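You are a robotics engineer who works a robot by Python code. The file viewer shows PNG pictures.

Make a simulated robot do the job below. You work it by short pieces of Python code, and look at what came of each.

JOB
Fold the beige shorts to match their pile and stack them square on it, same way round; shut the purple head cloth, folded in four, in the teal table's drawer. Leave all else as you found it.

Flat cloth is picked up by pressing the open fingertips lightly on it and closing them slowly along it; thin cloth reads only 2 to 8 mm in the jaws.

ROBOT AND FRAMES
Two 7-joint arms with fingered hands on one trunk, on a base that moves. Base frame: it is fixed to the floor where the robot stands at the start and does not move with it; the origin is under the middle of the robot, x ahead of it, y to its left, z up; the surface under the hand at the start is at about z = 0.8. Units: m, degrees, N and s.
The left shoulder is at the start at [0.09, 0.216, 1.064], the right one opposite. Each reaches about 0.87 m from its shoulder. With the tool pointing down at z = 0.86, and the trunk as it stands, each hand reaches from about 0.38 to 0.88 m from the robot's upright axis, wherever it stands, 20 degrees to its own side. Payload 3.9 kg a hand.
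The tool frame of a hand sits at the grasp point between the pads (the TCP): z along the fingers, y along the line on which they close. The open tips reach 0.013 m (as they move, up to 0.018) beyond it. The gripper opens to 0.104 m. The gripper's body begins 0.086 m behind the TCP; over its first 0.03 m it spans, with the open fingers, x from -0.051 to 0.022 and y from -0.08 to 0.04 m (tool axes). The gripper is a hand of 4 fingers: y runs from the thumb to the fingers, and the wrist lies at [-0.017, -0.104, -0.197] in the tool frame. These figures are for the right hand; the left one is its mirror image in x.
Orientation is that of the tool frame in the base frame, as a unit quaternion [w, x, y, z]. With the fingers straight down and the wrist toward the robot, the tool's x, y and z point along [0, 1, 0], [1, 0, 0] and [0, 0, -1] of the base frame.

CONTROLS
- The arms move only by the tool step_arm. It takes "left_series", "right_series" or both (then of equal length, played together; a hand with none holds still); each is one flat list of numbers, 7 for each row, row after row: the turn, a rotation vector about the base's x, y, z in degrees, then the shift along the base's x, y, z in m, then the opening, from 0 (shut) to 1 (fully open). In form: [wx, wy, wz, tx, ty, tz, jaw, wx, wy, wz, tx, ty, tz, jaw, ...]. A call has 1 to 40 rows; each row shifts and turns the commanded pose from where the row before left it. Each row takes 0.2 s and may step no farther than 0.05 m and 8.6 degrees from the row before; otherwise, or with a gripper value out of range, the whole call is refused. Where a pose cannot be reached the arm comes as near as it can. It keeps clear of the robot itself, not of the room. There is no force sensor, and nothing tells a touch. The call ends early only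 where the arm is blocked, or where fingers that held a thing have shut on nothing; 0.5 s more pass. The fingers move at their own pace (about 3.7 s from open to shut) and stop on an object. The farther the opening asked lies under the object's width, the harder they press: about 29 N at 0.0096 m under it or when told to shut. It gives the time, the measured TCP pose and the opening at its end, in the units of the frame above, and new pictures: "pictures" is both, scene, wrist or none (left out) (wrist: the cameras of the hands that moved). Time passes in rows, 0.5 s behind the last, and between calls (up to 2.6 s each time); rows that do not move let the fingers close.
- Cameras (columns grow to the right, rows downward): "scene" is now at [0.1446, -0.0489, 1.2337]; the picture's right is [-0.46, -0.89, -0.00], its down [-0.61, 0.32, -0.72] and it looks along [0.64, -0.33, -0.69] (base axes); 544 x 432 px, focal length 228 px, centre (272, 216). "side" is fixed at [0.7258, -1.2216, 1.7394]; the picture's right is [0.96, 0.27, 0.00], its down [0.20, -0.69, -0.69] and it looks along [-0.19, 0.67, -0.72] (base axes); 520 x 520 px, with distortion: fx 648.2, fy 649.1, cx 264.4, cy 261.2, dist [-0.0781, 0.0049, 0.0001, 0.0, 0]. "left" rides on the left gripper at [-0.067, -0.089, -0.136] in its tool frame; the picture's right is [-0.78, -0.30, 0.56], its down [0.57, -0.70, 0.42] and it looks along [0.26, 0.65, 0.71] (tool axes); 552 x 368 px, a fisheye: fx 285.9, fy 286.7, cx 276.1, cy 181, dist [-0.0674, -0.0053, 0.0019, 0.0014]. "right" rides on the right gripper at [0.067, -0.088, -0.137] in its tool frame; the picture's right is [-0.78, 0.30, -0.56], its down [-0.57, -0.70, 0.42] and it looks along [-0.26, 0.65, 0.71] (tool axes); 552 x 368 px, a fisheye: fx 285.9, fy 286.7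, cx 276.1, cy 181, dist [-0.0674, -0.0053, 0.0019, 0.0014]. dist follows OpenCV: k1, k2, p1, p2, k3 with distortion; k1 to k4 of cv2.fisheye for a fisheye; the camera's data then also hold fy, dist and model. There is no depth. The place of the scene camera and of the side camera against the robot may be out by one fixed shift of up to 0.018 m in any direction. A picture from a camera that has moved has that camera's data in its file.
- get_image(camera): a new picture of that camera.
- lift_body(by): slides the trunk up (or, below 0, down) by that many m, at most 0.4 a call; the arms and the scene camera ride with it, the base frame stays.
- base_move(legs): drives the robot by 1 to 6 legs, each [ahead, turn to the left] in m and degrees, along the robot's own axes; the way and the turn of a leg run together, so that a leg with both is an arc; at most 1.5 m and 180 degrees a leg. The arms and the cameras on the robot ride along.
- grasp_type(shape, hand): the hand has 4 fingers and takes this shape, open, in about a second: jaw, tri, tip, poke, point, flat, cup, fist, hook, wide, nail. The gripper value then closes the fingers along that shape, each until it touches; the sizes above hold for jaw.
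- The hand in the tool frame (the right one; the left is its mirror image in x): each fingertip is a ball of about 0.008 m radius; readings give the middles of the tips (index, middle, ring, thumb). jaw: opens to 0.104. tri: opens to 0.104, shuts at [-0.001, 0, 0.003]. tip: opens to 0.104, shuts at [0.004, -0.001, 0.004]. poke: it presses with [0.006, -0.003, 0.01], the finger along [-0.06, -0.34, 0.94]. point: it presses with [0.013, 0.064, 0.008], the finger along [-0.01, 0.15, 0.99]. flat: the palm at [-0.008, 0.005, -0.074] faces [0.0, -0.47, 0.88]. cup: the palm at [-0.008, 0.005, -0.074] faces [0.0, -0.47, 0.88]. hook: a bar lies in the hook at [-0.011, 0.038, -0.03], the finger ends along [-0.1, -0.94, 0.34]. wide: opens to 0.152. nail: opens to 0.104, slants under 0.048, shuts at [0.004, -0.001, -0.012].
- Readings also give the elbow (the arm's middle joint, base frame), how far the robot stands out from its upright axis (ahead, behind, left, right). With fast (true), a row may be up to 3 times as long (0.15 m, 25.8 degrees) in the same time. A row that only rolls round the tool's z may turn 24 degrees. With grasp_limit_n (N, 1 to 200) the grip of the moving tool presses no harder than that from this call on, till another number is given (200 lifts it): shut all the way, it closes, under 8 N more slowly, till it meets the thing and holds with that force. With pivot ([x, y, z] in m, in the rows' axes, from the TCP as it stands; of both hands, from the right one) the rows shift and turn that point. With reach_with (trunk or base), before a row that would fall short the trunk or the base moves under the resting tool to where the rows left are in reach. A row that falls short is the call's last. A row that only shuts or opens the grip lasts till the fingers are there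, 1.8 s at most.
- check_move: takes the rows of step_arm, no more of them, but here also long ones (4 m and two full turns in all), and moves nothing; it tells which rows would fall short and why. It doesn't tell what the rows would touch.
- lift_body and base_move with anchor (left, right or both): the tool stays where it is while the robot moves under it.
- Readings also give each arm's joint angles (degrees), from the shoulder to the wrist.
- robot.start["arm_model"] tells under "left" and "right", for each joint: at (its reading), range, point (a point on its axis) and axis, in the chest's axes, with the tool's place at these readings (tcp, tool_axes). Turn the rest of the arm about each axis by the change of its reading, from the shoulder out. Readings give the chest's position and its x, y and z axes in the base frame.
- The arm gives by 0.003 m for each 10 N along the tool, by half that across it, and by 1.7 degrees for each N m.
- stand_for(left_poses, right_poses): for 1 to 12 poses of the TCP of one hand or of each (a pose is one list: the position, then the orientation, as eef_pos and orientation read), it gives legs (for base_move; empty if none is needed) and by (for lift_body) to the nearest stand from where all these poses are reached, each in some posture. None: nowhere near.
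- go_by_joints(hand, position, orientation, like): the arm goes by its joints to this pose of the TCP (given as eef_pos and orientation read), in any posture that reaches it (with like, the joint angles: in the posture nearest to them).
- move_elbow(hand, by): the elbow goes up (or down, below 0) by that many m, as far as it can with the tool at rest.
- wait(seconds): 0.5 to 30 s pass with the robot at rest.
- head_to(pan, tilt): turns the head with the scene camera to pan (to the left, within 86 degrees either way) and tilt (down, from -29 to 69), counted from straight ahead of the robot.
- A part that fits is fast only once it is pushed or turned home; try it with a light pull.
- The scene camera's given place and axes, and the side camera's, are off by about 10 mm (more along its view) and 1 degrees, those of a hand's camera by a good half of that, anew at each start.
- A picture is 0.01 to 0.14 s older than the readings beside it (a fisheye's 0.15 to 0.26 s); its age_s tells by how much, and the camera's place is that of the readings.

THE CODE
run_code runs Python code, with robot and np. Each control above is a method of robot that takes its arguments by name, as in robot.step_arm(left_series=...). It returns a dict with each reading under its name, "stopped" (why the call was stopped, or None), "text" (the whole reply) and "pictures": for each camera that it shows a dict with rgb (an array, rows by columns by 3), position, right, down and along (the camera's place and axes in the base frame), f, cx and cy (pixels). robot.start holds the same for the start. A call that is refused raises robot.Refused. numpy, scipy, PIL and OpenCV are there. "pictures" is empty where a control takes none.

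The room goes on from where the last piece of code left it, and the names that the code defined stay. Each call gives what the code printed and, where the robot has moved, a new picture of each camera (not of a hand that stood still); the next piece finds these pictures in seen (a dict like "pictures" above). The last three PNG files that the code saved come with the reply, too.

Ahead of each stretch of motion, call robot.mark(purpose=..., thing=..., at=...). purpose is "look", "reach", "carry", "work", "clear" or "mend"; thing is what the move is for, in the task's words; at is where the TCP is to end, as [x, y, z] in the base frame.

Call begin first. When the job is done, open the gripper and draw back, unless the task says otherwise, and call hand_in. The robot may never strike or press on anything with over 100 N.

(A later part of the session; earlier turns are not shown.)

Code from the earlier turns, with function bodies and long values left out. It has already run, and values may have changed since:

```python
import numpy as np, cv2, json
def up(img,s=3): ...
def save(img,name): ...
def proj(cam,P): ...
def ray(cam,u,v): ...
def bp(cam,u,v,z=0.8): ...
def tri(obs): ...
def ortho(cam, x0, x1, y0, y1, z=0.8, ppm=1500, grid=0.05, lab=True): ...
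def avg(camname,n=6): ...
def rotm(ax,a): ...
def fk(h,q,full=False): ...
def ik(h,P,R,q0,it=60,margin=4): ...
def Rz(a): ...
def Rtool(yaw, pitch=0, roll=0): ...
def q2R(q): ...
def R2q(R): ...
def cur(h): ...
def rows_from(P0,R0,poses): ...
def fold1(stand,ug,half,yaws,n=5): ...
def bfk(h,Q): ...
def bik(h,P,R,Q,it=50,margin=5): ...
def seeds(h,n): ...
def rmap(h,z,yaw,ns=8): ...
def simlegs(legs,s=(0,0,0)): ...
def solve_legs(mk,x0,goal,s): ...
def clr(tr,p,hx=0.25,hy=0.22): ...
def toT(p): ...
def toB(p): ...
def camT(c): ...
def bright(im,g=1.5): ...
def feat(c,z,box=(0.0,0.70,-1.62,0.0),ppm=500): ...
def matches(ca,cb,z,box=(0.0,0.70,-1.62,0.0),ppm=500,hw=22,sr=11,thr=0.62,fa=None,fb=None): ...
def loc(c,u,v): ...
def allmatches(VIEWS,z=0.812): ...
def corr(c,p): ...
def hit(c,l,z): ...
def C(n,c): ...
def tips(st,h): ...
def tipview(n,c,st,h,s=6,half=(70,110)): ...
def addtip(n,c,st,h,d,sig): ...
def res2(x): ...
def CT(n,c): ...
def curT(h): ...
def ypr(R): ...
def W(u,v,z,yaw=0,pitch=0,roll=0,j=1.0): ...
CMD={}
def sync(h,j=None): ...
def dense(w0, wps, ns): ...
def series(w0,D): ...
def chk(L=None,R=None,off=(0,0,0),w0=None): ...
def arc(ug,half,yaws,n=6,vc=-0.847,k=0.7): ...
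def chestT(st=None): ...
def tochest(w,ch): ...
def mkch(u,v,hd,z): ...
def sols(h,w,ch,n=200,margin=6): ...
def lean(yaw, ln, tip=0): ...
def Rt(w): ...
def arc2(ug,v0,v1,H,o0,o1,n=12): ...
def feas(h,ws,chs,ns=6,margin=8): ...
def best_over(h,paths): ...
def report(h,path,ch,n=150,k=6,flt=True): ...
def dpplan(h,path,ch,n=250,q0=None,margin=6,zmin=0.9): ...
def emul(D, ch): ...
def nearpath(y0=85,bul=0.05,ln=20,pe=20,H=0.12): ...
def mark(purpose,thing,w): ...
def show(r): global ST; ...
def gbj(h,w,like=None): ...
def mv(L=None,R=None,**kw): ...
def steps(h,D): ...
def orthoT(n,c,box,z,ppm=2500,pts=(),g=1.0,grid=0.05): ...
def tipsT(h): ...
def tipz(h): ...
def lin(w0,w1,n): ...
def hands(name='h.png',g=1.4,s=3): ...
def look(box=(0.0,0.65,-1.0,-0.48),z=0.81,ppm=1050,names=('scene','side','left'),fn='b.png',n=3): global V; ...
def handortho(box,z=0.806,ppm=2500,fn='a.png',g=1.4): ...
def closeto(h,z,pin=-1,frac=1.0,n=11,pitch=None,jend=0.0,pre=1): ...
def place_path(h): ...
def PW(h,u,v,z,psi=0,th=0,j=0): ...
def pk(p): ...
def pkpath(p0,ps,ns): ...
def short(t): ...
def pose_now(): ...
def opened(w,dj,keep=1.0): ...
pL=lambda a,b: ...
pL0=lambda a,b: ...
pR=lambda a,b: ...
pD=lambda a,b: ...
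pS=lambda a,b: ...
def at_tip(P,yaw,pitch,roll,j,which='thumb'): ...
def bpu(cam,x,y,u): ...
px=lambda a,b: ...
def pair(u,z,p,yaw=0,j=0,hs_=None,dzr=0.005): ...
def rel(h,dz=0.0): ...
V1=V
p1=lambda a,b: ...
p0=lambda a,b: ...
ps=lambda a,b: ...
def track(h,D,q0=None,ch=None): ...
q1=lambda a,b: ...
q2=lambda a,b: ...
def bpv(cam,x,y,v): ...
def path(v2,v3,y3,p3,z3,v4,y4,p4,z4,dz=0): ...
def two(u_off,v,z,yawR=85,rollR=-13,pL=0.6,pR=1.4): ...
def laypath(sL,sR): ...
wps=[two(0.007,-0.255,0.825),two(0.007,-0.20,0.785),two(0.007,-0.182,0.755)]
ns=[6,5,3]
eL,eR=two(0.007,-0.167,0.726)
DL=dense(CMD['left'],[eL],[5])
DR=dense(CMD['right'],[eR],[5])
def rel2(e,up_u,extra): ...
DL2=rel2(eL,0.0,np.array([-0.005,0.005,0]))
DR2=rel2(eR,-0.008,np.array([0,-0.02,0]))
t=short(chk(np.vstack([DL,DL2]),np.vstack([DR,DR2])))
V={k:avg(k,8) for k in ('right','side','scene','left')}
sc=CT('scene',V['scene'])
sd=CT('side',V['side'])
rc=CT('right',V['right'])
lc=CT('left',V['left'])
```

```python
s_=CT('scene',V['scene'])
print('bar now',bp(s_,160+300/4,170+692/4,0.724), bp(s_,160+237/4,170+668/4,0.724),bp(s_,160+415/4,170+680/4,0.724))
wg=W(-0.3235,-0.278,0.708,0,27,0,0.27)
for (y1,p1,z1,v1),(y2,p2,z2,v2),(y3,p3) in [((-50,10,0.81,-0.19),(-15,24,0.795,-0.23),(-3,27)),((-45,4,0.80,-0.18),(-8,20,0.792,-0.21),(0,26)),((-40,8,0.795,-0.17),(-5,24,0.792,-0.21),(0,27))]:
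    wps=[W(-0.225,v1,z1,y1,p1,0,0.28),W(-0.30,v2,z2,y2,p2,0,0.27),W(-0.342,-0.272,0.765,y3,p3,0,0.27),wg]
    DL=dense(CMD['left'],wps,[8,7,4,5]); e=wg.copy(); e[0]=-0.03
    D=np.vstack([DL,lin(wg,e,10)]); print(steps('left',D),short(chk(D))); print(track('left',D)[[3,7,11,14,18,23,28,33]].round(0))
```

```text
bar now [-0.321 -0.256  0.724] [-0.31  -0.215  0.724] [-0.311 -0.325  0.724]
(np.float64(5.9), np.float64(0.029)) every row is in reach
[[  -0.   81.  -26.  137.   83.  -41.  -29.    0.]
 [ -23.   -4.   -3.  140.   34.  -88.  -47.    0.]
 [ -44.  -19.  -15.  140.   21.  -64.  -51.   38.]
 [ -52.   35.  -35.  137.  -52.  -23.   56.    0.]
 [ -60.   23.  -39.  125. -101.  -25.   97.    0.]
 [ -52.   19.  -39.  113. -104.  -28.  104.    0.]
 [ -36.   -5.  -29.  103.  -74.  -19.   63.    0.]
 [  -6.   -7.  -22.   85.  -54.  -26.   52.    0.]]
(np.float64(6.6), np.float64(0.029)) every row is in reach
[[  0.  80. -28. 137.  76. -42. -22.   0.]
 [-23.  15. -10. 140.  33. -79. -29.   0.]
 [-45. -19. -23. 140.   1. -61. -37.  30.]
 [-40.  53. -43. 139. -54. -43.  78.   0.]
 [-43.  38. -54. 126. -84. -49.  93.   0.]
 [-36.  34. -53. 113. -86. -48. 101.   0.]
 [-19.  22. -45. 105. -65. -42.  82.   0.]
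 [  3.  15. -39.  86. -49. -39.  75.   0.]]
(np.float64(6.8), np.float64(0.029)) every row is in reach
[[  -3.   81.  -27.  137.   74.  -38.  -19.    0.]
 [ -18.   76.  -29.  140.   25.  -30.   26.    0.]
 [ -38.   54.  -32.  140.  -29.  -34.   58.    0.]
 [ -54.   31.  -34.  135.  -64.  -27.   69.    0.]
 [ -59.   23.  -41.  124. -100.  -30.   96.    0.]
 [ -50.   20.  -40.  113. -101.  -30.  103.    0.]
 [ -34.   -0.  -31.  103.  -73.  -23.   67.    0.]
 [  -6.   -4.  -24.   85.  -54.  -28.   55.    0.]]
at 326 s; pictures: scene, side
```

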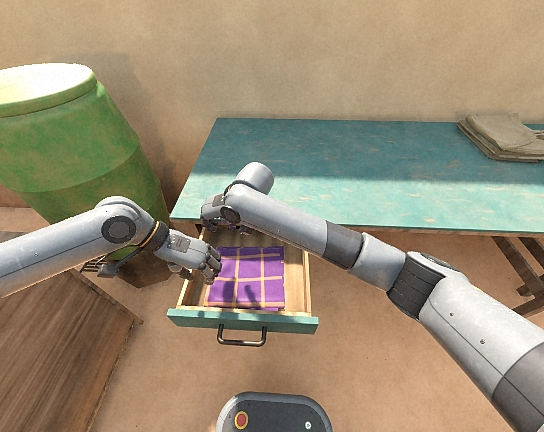

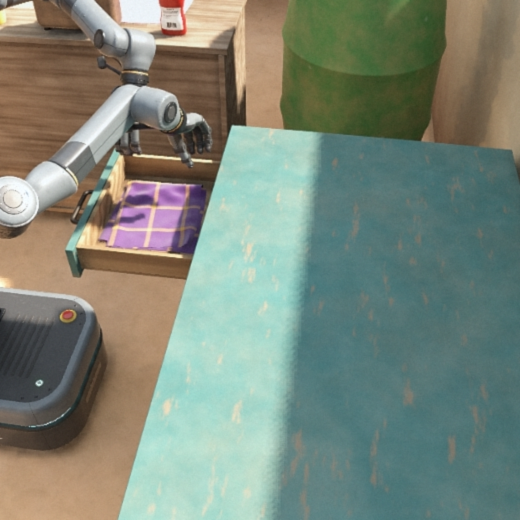

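```python
wg=W(-0.322,-0.278,0.709,0,27,0,0.27)
wps=[W(-0.225,-0.17,0.803,-40,8,0,0.28),W(-0.30,-0.21,0.798,-5,24,0,0.27),W(-0.342,-0.272,0.767,0,27,0,0.27),W(-0.337,-0.278,0.742,0,27,0,0.27)]
DL=dense(CMD['left'],wps,[8,7,4,2])
DR=dense(CMD['right'],[W(-0.06,-0.36,0.885,60,2,-6,0.5),W(-0.09,-0.60,0.92,20,5,0,0.8)],[9,12])
t=short(chk(DL,DR)); print(steps('left',DL),steps('right',DR),t)
if 'every row' in t:
    mark('reach',"teal table's drawer handle",wg)
    r=mv(DL,DR,pictures='both')
    Lc=avg('left',3); lc=CT('left',Lc)
    im=up(bright(Lc['rgb'],1.3),3).copy()
    for P in [(-0.325,-0.23,0.718),(-0.325,-0.269,0.718),(-0.325,-0.31,0.718)]:
        x,y=np.ravel(proj(lc,np.array(P)))[:2]; cv2.circle(im,(int(x*3+1),int(y*3+1)),6,(255,0,0),2)
    save(im,'a.png')
    V={k:avg(k,4) for k in ('side','scene')}
    box=(-0.30,0.04,-0.47,-0.07)
    save(np.hstack([orthoT(k,V[k],box,0.70,ppm=2000,g=1.2) for k in ('scene','side')]),'b.png')
```

```text
(np.float64(6.8), np.float64(0.025)) (np.float64(3.7), np.float64(0.021)) every row is in reach
t 330.6 stopped None chestT [-0.61  -0.358  1.159] hd 0.0
left [-0.3393, -0.2776, 0.745] [ 0.1 27.2  0.2] open 0.0281 q [-52.4, 25.9, -44.5, 120.2, -97.5, -35.6, 98.2] el [-0.772 -0.059  0.989]
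right [-0.0929, -0.6005, 0.9216] [19.9  5.  -0.2] open 0.0849 q [3.9, 54.6, -9.7, 133.0, 43.6, -71.1, 22.9] el [-0.493 -0.813  0.99 ]
at 331 s; pictures: scene, right, left, side, a.png, b.png
```

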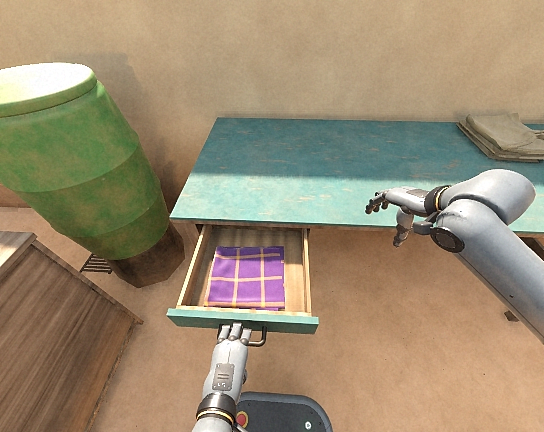

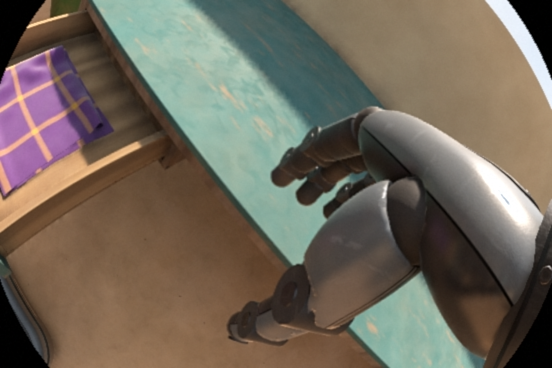

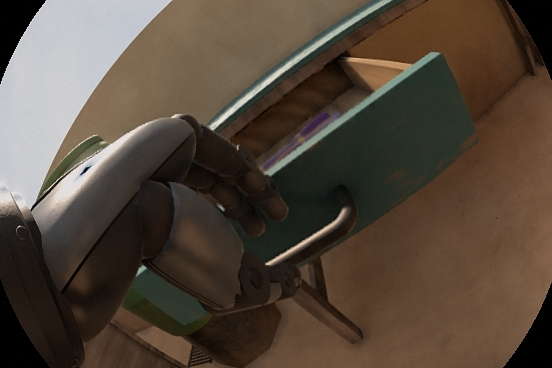

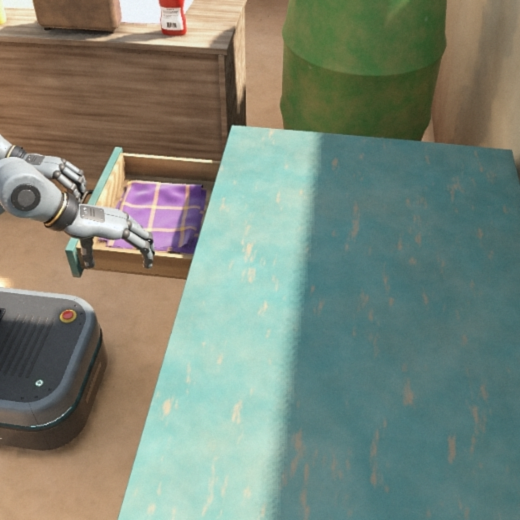

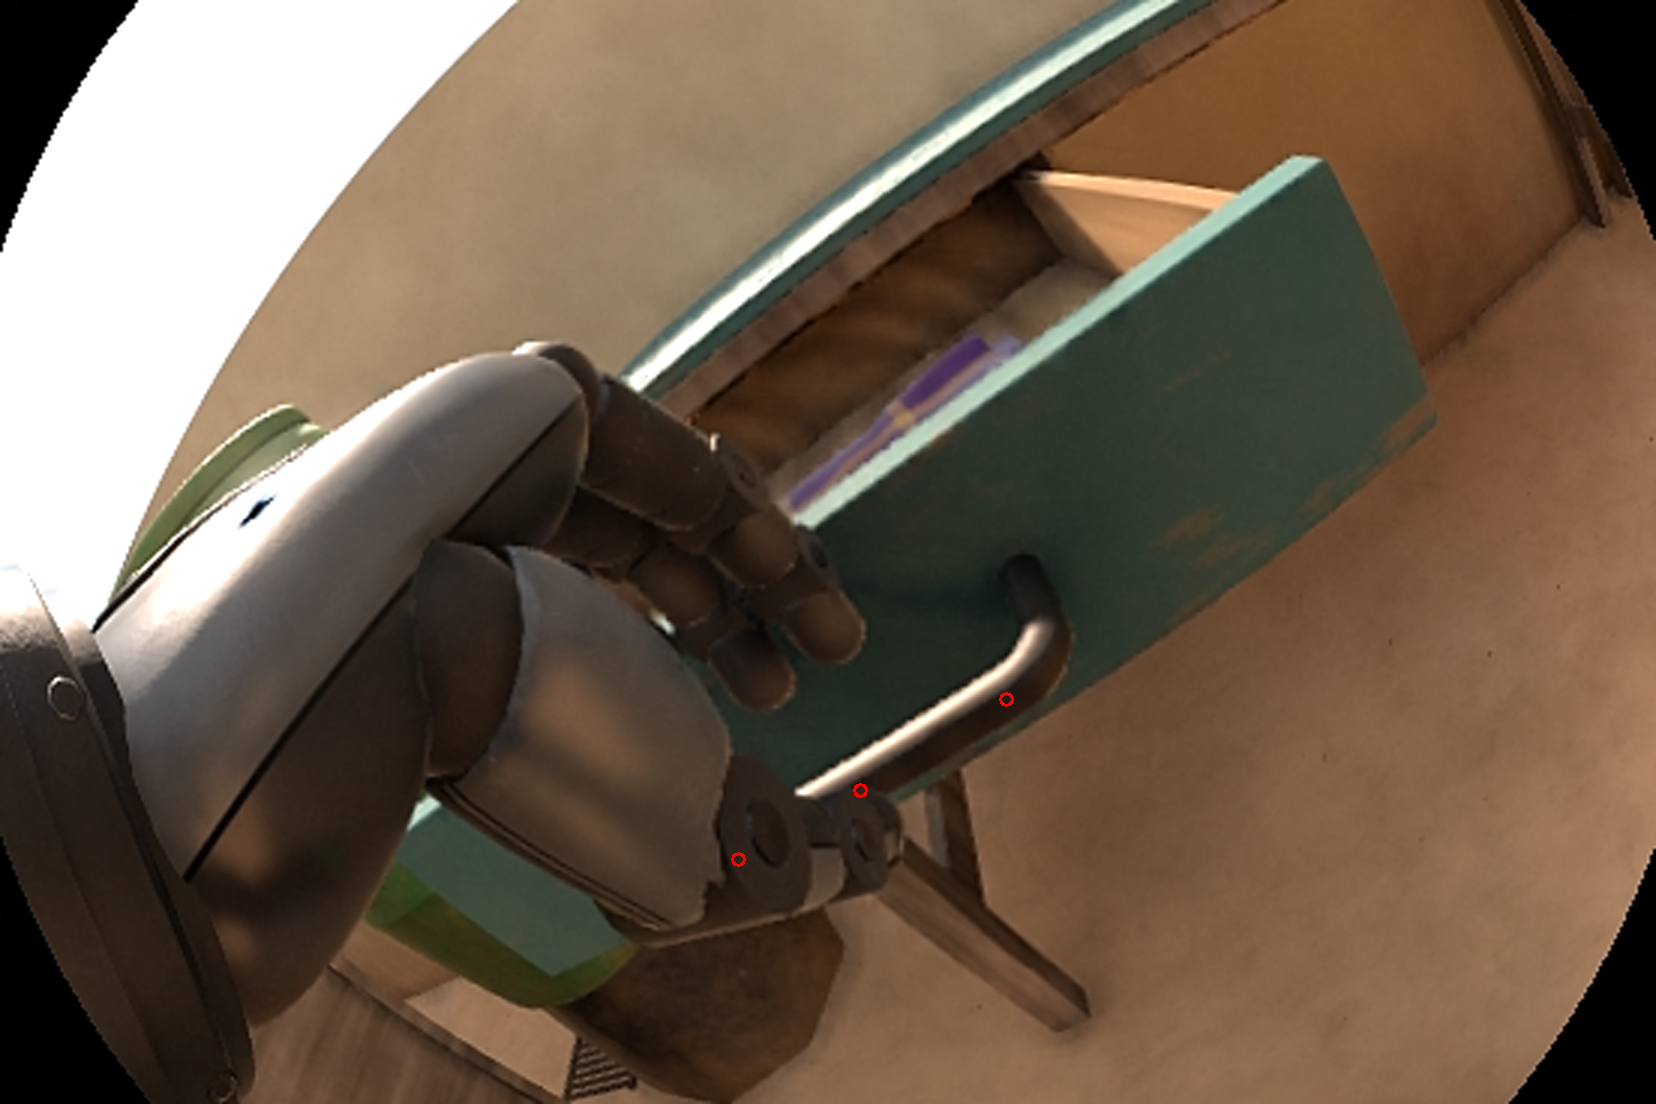

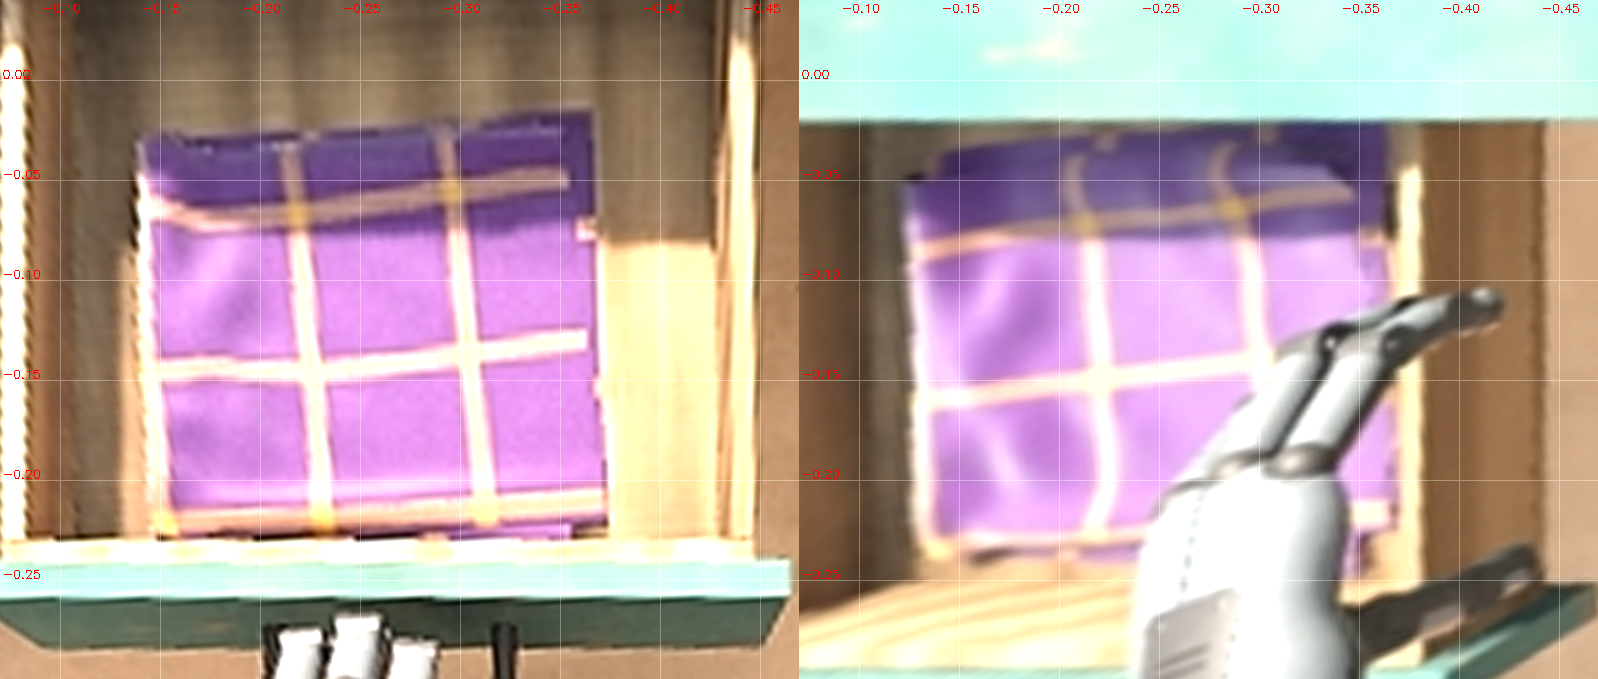

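```python
wg=W(-0.319,-0.278,0.707,0,27,0,0.27); wc=wg.copy(); wc[6]=0
r=mv(np.vstack([dense(CMD['left'],[wg],[4]),[wc]]),None,pictures='none',grasp_limit_n=12)
if not r['stopped']:
    e=wc.copy(); e[0]=-0.036; e[2]=0.7055
    a=wc.copy(); a[0]=-0.30; a[2]=0.7055; b=e.copy(); b[0]=-0.06
    D=dense(wc,[a,b,e],[2,13,4]); t=short(chk(D)); print(t)
    if 'every row' in t:
        mark('work',"teal table's drawer, push it shut",W(-0.03,-0.278,0.707))
        r=mv(D,None,pictures='both'); print('lag',curT('left')[0]-e[:3], tipsT('left'))
        V={k:avg(k,3) for k in ('left','scene')}
        save(np.hstack([up(bright(V['scene']['rgb'][200:290,160:340],1.3),5),up(bright(V['left']['rgb'][0:225,250:550],1.5),2)]),'a.png')
```

```text
t 333.8 stopped None chestT [-0.609 -0.359  1.159] hd 0.0
left [-0.3206, -0.2774, 0.7086] [ 0.1 27.2  0.2] open 0.0 q [-46.7, 23.8, -43.1, 112.8, -97.0, -35.0, 101.5] el [-0.751 -0.061  0.964]
right [-0.0922, -0.6002, 0.9213] [19.9  4.9 -0.1] open 0.0849 q [4.0, 54.5, -9.8, 133.0, 43.6, -71.1, 22.9] el [-0.492 -0.813  0.99 ]
every row is in reach
t 338.1 stopped None chestT [-0.609 -0.358  1.16 ] hd 0.0
left [-0.0387, -0.2759, 0.7057] [ 0.3 27.1  0.3] open 0.0 q [0.5, 13.8, -38.4, 86.9, -50.7, -38.3, 74.1] el [-0.514 -0.084  0.875]
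right [-0.0923, -0.6, 0.9212] [19.9  5.  -0.2] open 0.0849 q [4.0, 54.5, -9.8, 132.9, 43.5, -71.1, 22.9] el [-0.493 -0.813  0.99 ]
lag [-0.003  0.002  0.   ] [[-0.034 -0.283  0.705]
 [-0.036 -0.265  0.705]
 [-0.037 -0.246  0.706]
 [-0.045 -0.275  0.7  ]]
at 338 s; pictures: scene, left, side, a.png
```

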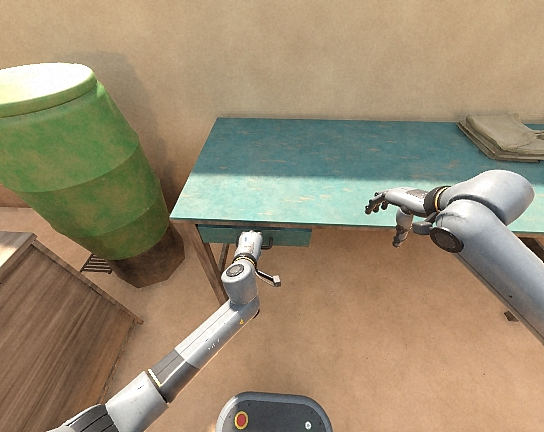

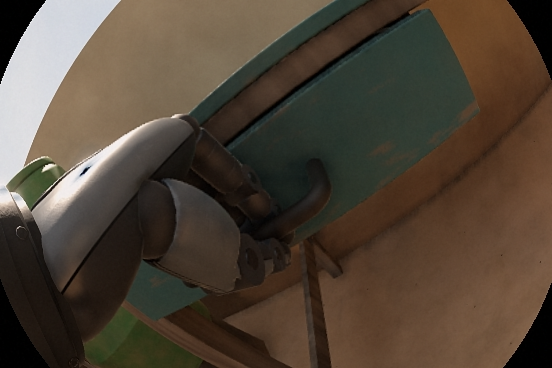

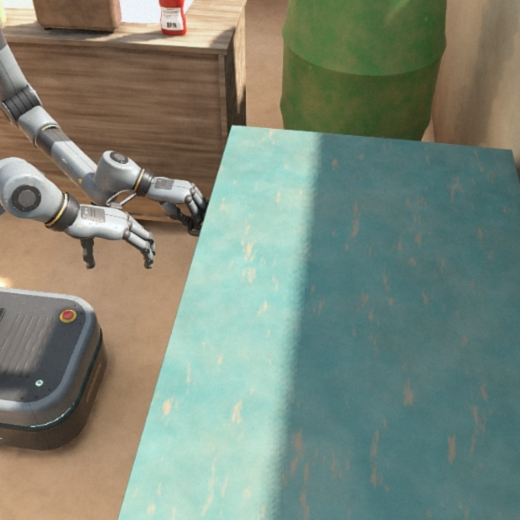

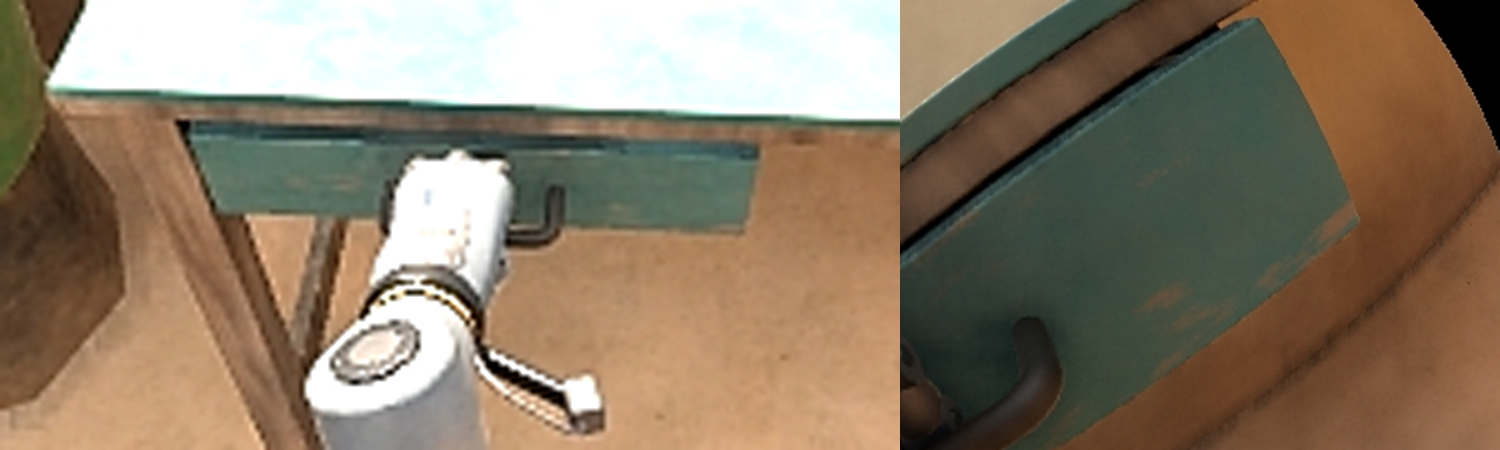

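```python
e=CMD['left'].copy(); e[0]=-0.0245
r=mv(lin(CMD['left'],e,4),None,pictures='both'); print('lag',curT('left')[0]-e[:3], tipsT('left'))
V={k:avg(k,3) for k in ('left','scene')}
save(np.hstack([up(bright(V['scene']['rgb'][200:290,160:340],1.3),5),up(bright(V['left']['rgb'][0:225,250:550],1.5),2)]),'a.png')
```

```text
t 339.4 stopped None chestT [-0.609 -0.358  1.16 ] hd 0.0
left [-0.0274, -0.276, 0.7055] [ 0.3 27.1  0.3] open 0.0 q [2.3, 13.2, -37.8, 84.9, -50.0, -37.8, 74.0] el [-0.504 -0.088  0.875]
right [-0.0925, -0.5998, 0.9214] [19.9  5.  -0.2] open 0.0849 q [4.0, 54.5, -9.8, 132.9, 43.5, -71.1, 22.9] el [-0.493 -0.813  0.99 ]
lag [-0.003  0.002  0.   ] [[-0.023 -0.283  0.705]
 [-0.024 -0.265  0.704]
 [-0.026 -0.246  0.708]
 [-0.033 -0.275  0.7  ]]
at 339 s; pictures: scene, left, side, a.png
```

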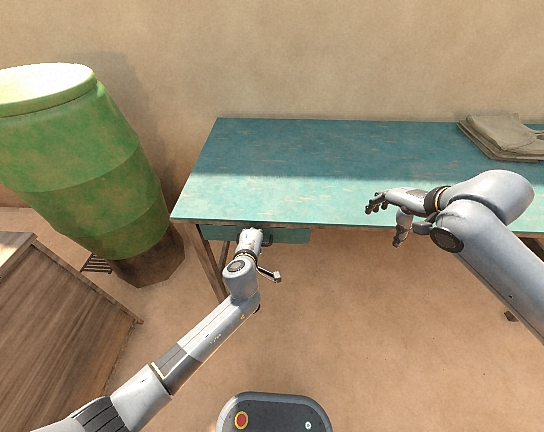

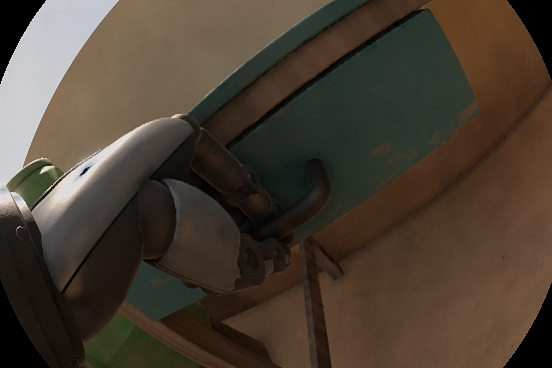

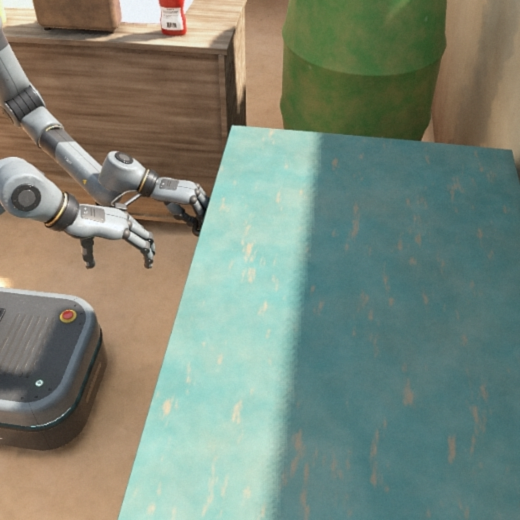

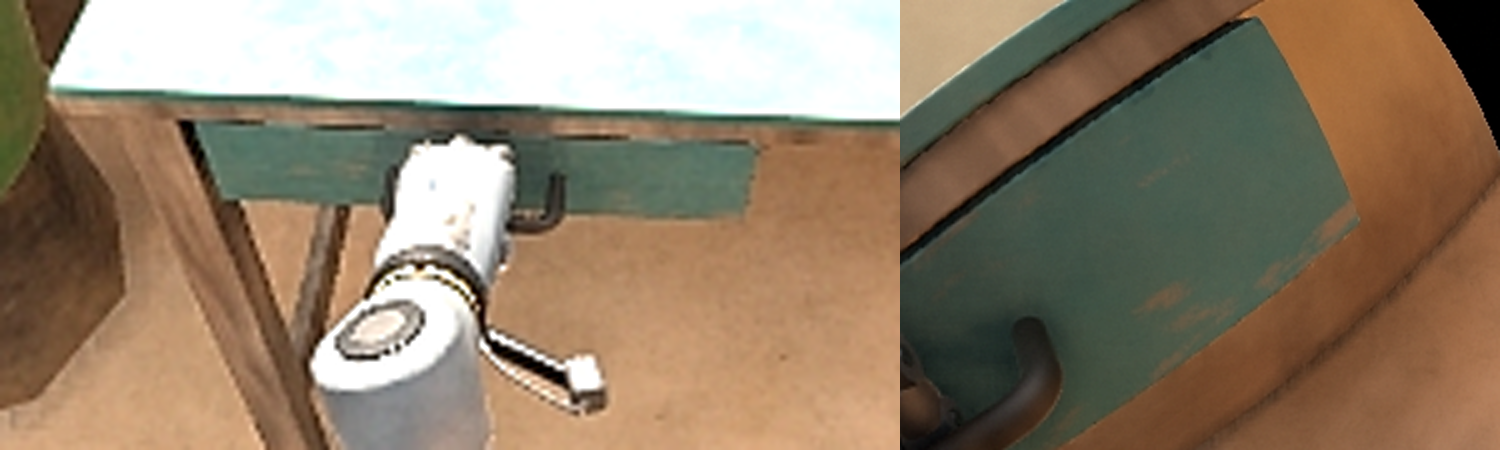

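```python
p0_=curT('left')[0].copy()
e=CMD['left'].copy(); e[0]+=0.0035
r=mv(lin(CMD['left'],e,2),None,pictures='wrist'); print('moved',curT('left')[0]-p0_,'lag',curT('left')[0]-e[:3], tipsT('left'))
V={k:avg(k,3) for k in ('left','scene')}
save(np.hstack([up(bright(V['scene']['rgb'][200:290,160:340],1.3),5),up(bright(V['left']['rgb'][0:225,250:550],1.5),2)]),'a.png')
```

```text
t 340.0 stopped None chestT [-0.61  -0.358  1.16 ] hd 0.0
left [-0.0265, -0.2762, 0.7055] [ 0.3 27.1  0.3] open 0.0 q [2.6, 13.1, -37.8, 84.6, -49.9, -37.8, 73.9] el [-0.502 -0.088  0.875]
right [-0.0932, -0.6, 0.9216] [19.9  5.  -0.2] open 0.0849 q [4.0, 54.5, -9.8, 132.9, 43.5, -71.1, 22.9] el [-0.493 -0.813  0.99 ]
moved [ 0.001 -0.     0.   ] lag [-0.005  0.002  0.   ] [[-0.022 -0.283  0.704]
 [-0.024 -0.265  0.704]
 [-0.025 -0.246  0.708]
 [-0.032 -0.276  0.699]]
at 340 s; pictures: scene, side, a.png
```

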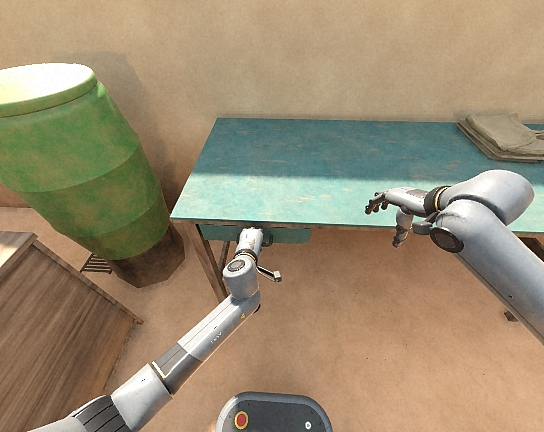

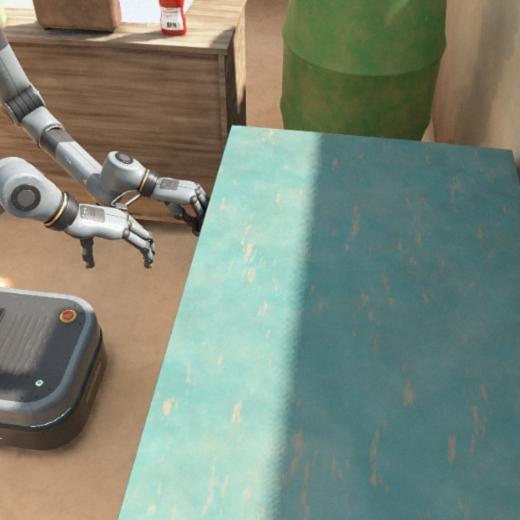

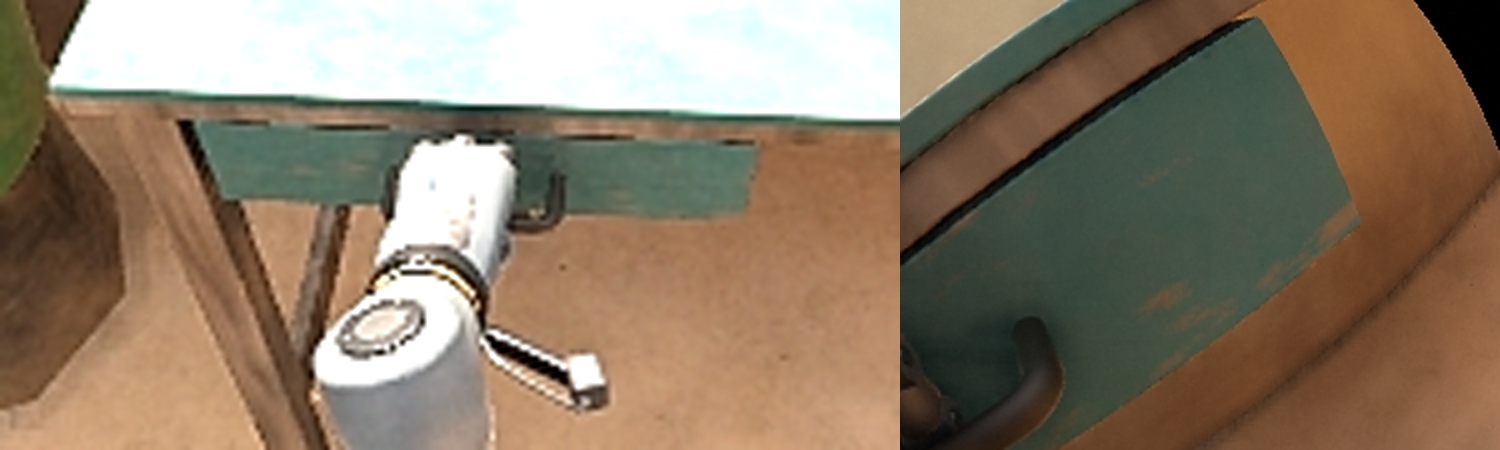

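```python
w0=CMD['left'].copy(); w1=w0.copy(); w1[0]=-0.0275; w1[2]=0.707; w1[6]=0.27
w2=w1.copy(); w2[:3]-=Rt(w1)[:,2]*0.05
w3=W(-0.085,-0.25,0.81,-4,22,0,0.5); w4=W(-0.11,-0.15,0.90,-18,6,0,0.8)
D=np.vstack([lin(w0,w1,5),dense(w1,[w2,w3,w4],[4,4,6])]); t=short(chk(D)); print(steps('left',D),t)
if 'every row' in t:
    mark('clear',"teal table's drawer",w4)
    r=mv(D,None,pictures='both',grasp_limit_n=200)
    V={k:avg(k,6) for k in ('left','scene','side','right')}
    s_=CT('scene',V['scene']); sd=CT('side',V['side'])
    A=up(bright(V['side']['rgb'][190:250,175:235],1.3),8); B=up(bright(V1['side']['rgb'][190:250,175:235],1.3),8)
    save(np.hstack([up(bright(V['scene']['rgb'][205:265,180:330],1.3),8),A,B]),'a.png')
    save(up(bright(V['scene']['rgb'][95:185,434:544],1.3),9),'b.png')
```

```text
(np.float64(4.5), np.float64(0.027)) every row is in reach
t 344.1 stopped None chestT [-0.609 -0.358  1.159] hd 0.0
left [-0.1132, -0.1494, 0.9028] [-18.    5.9   0.1] open 0.0853 q [1.1, 47.5, -15.1, 136.8, 31.4, -73.4, 26.5] el [-0.506  0.072  0.959]
right [-0.0925, -0.6002, 0.9218] [19.9  5.  -0.2] open 0.0849 q [4.0, 54.5, -9.7, 133.0, 43.6, -71.2, 22.9] el [-0.492 -0.813  0.99 ]
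at 344 s; pictures: scene, left, side, b.png
```

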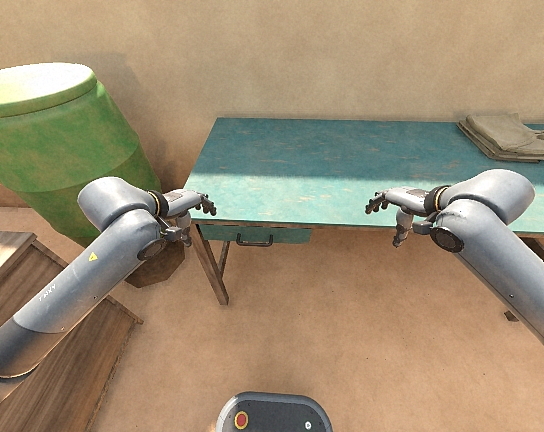

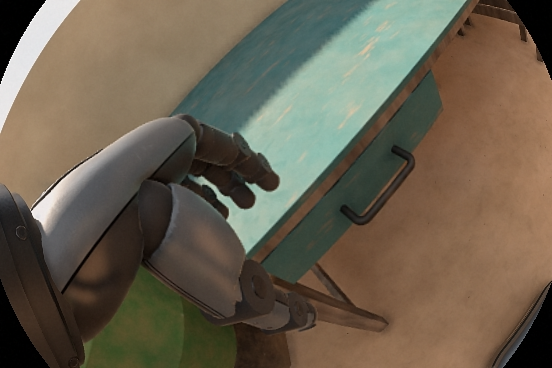

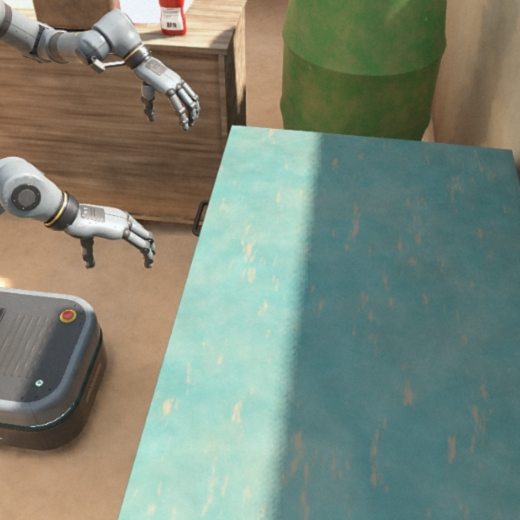

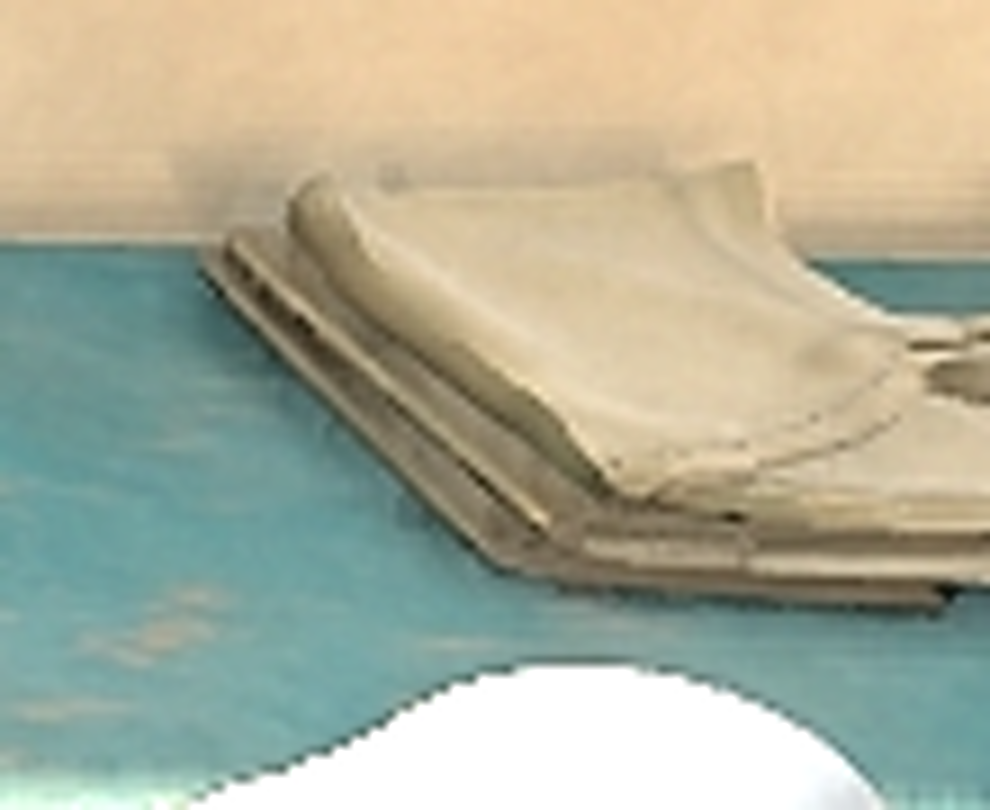

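```python
Sd=avg('side',6)
save(np.hstack([up(bright(Sd['rgb'][190:250,175:235],1.3),12),up(bright(V1['side']['rgb'][190:250,175:235],1.3),12)]),'cmp.png')
```

```text
at 344 s; pictures: cmp.png
```

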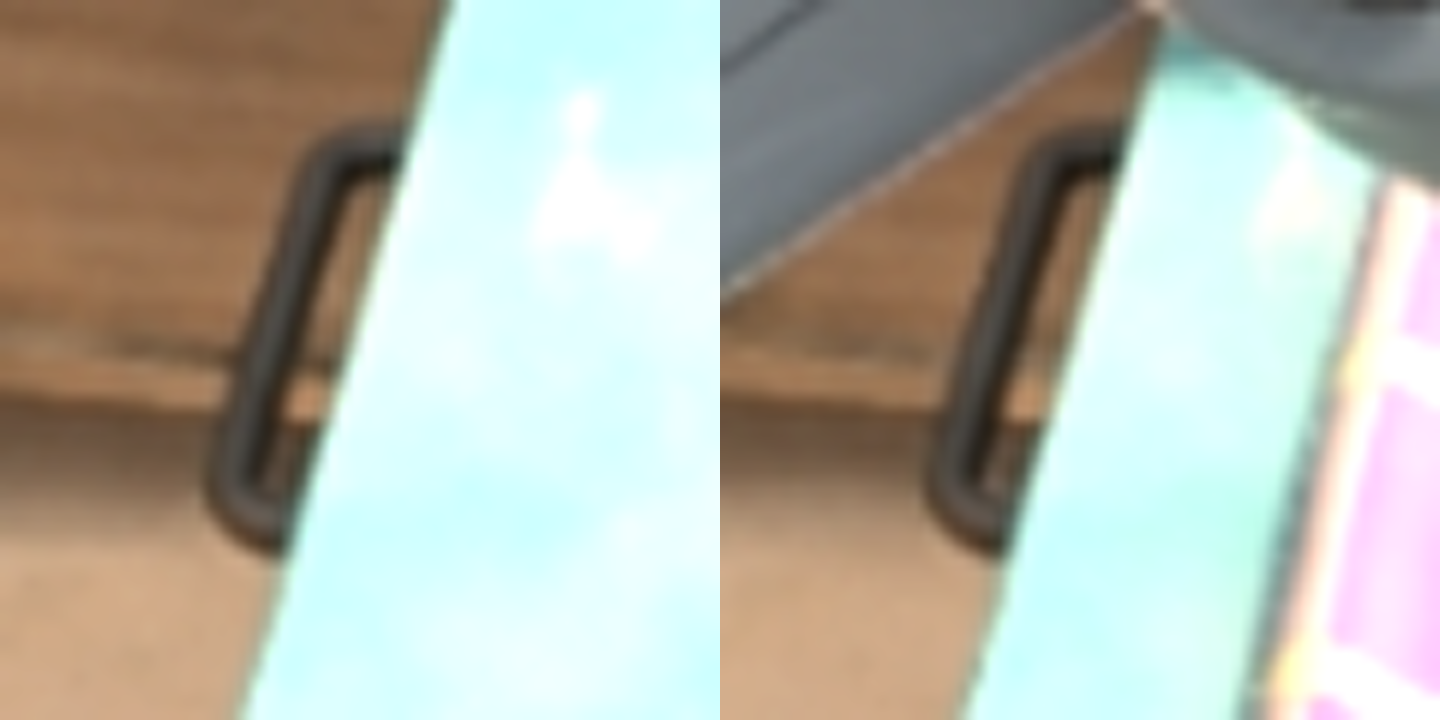

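Request:
hand_in()

```text
Handed in.
```

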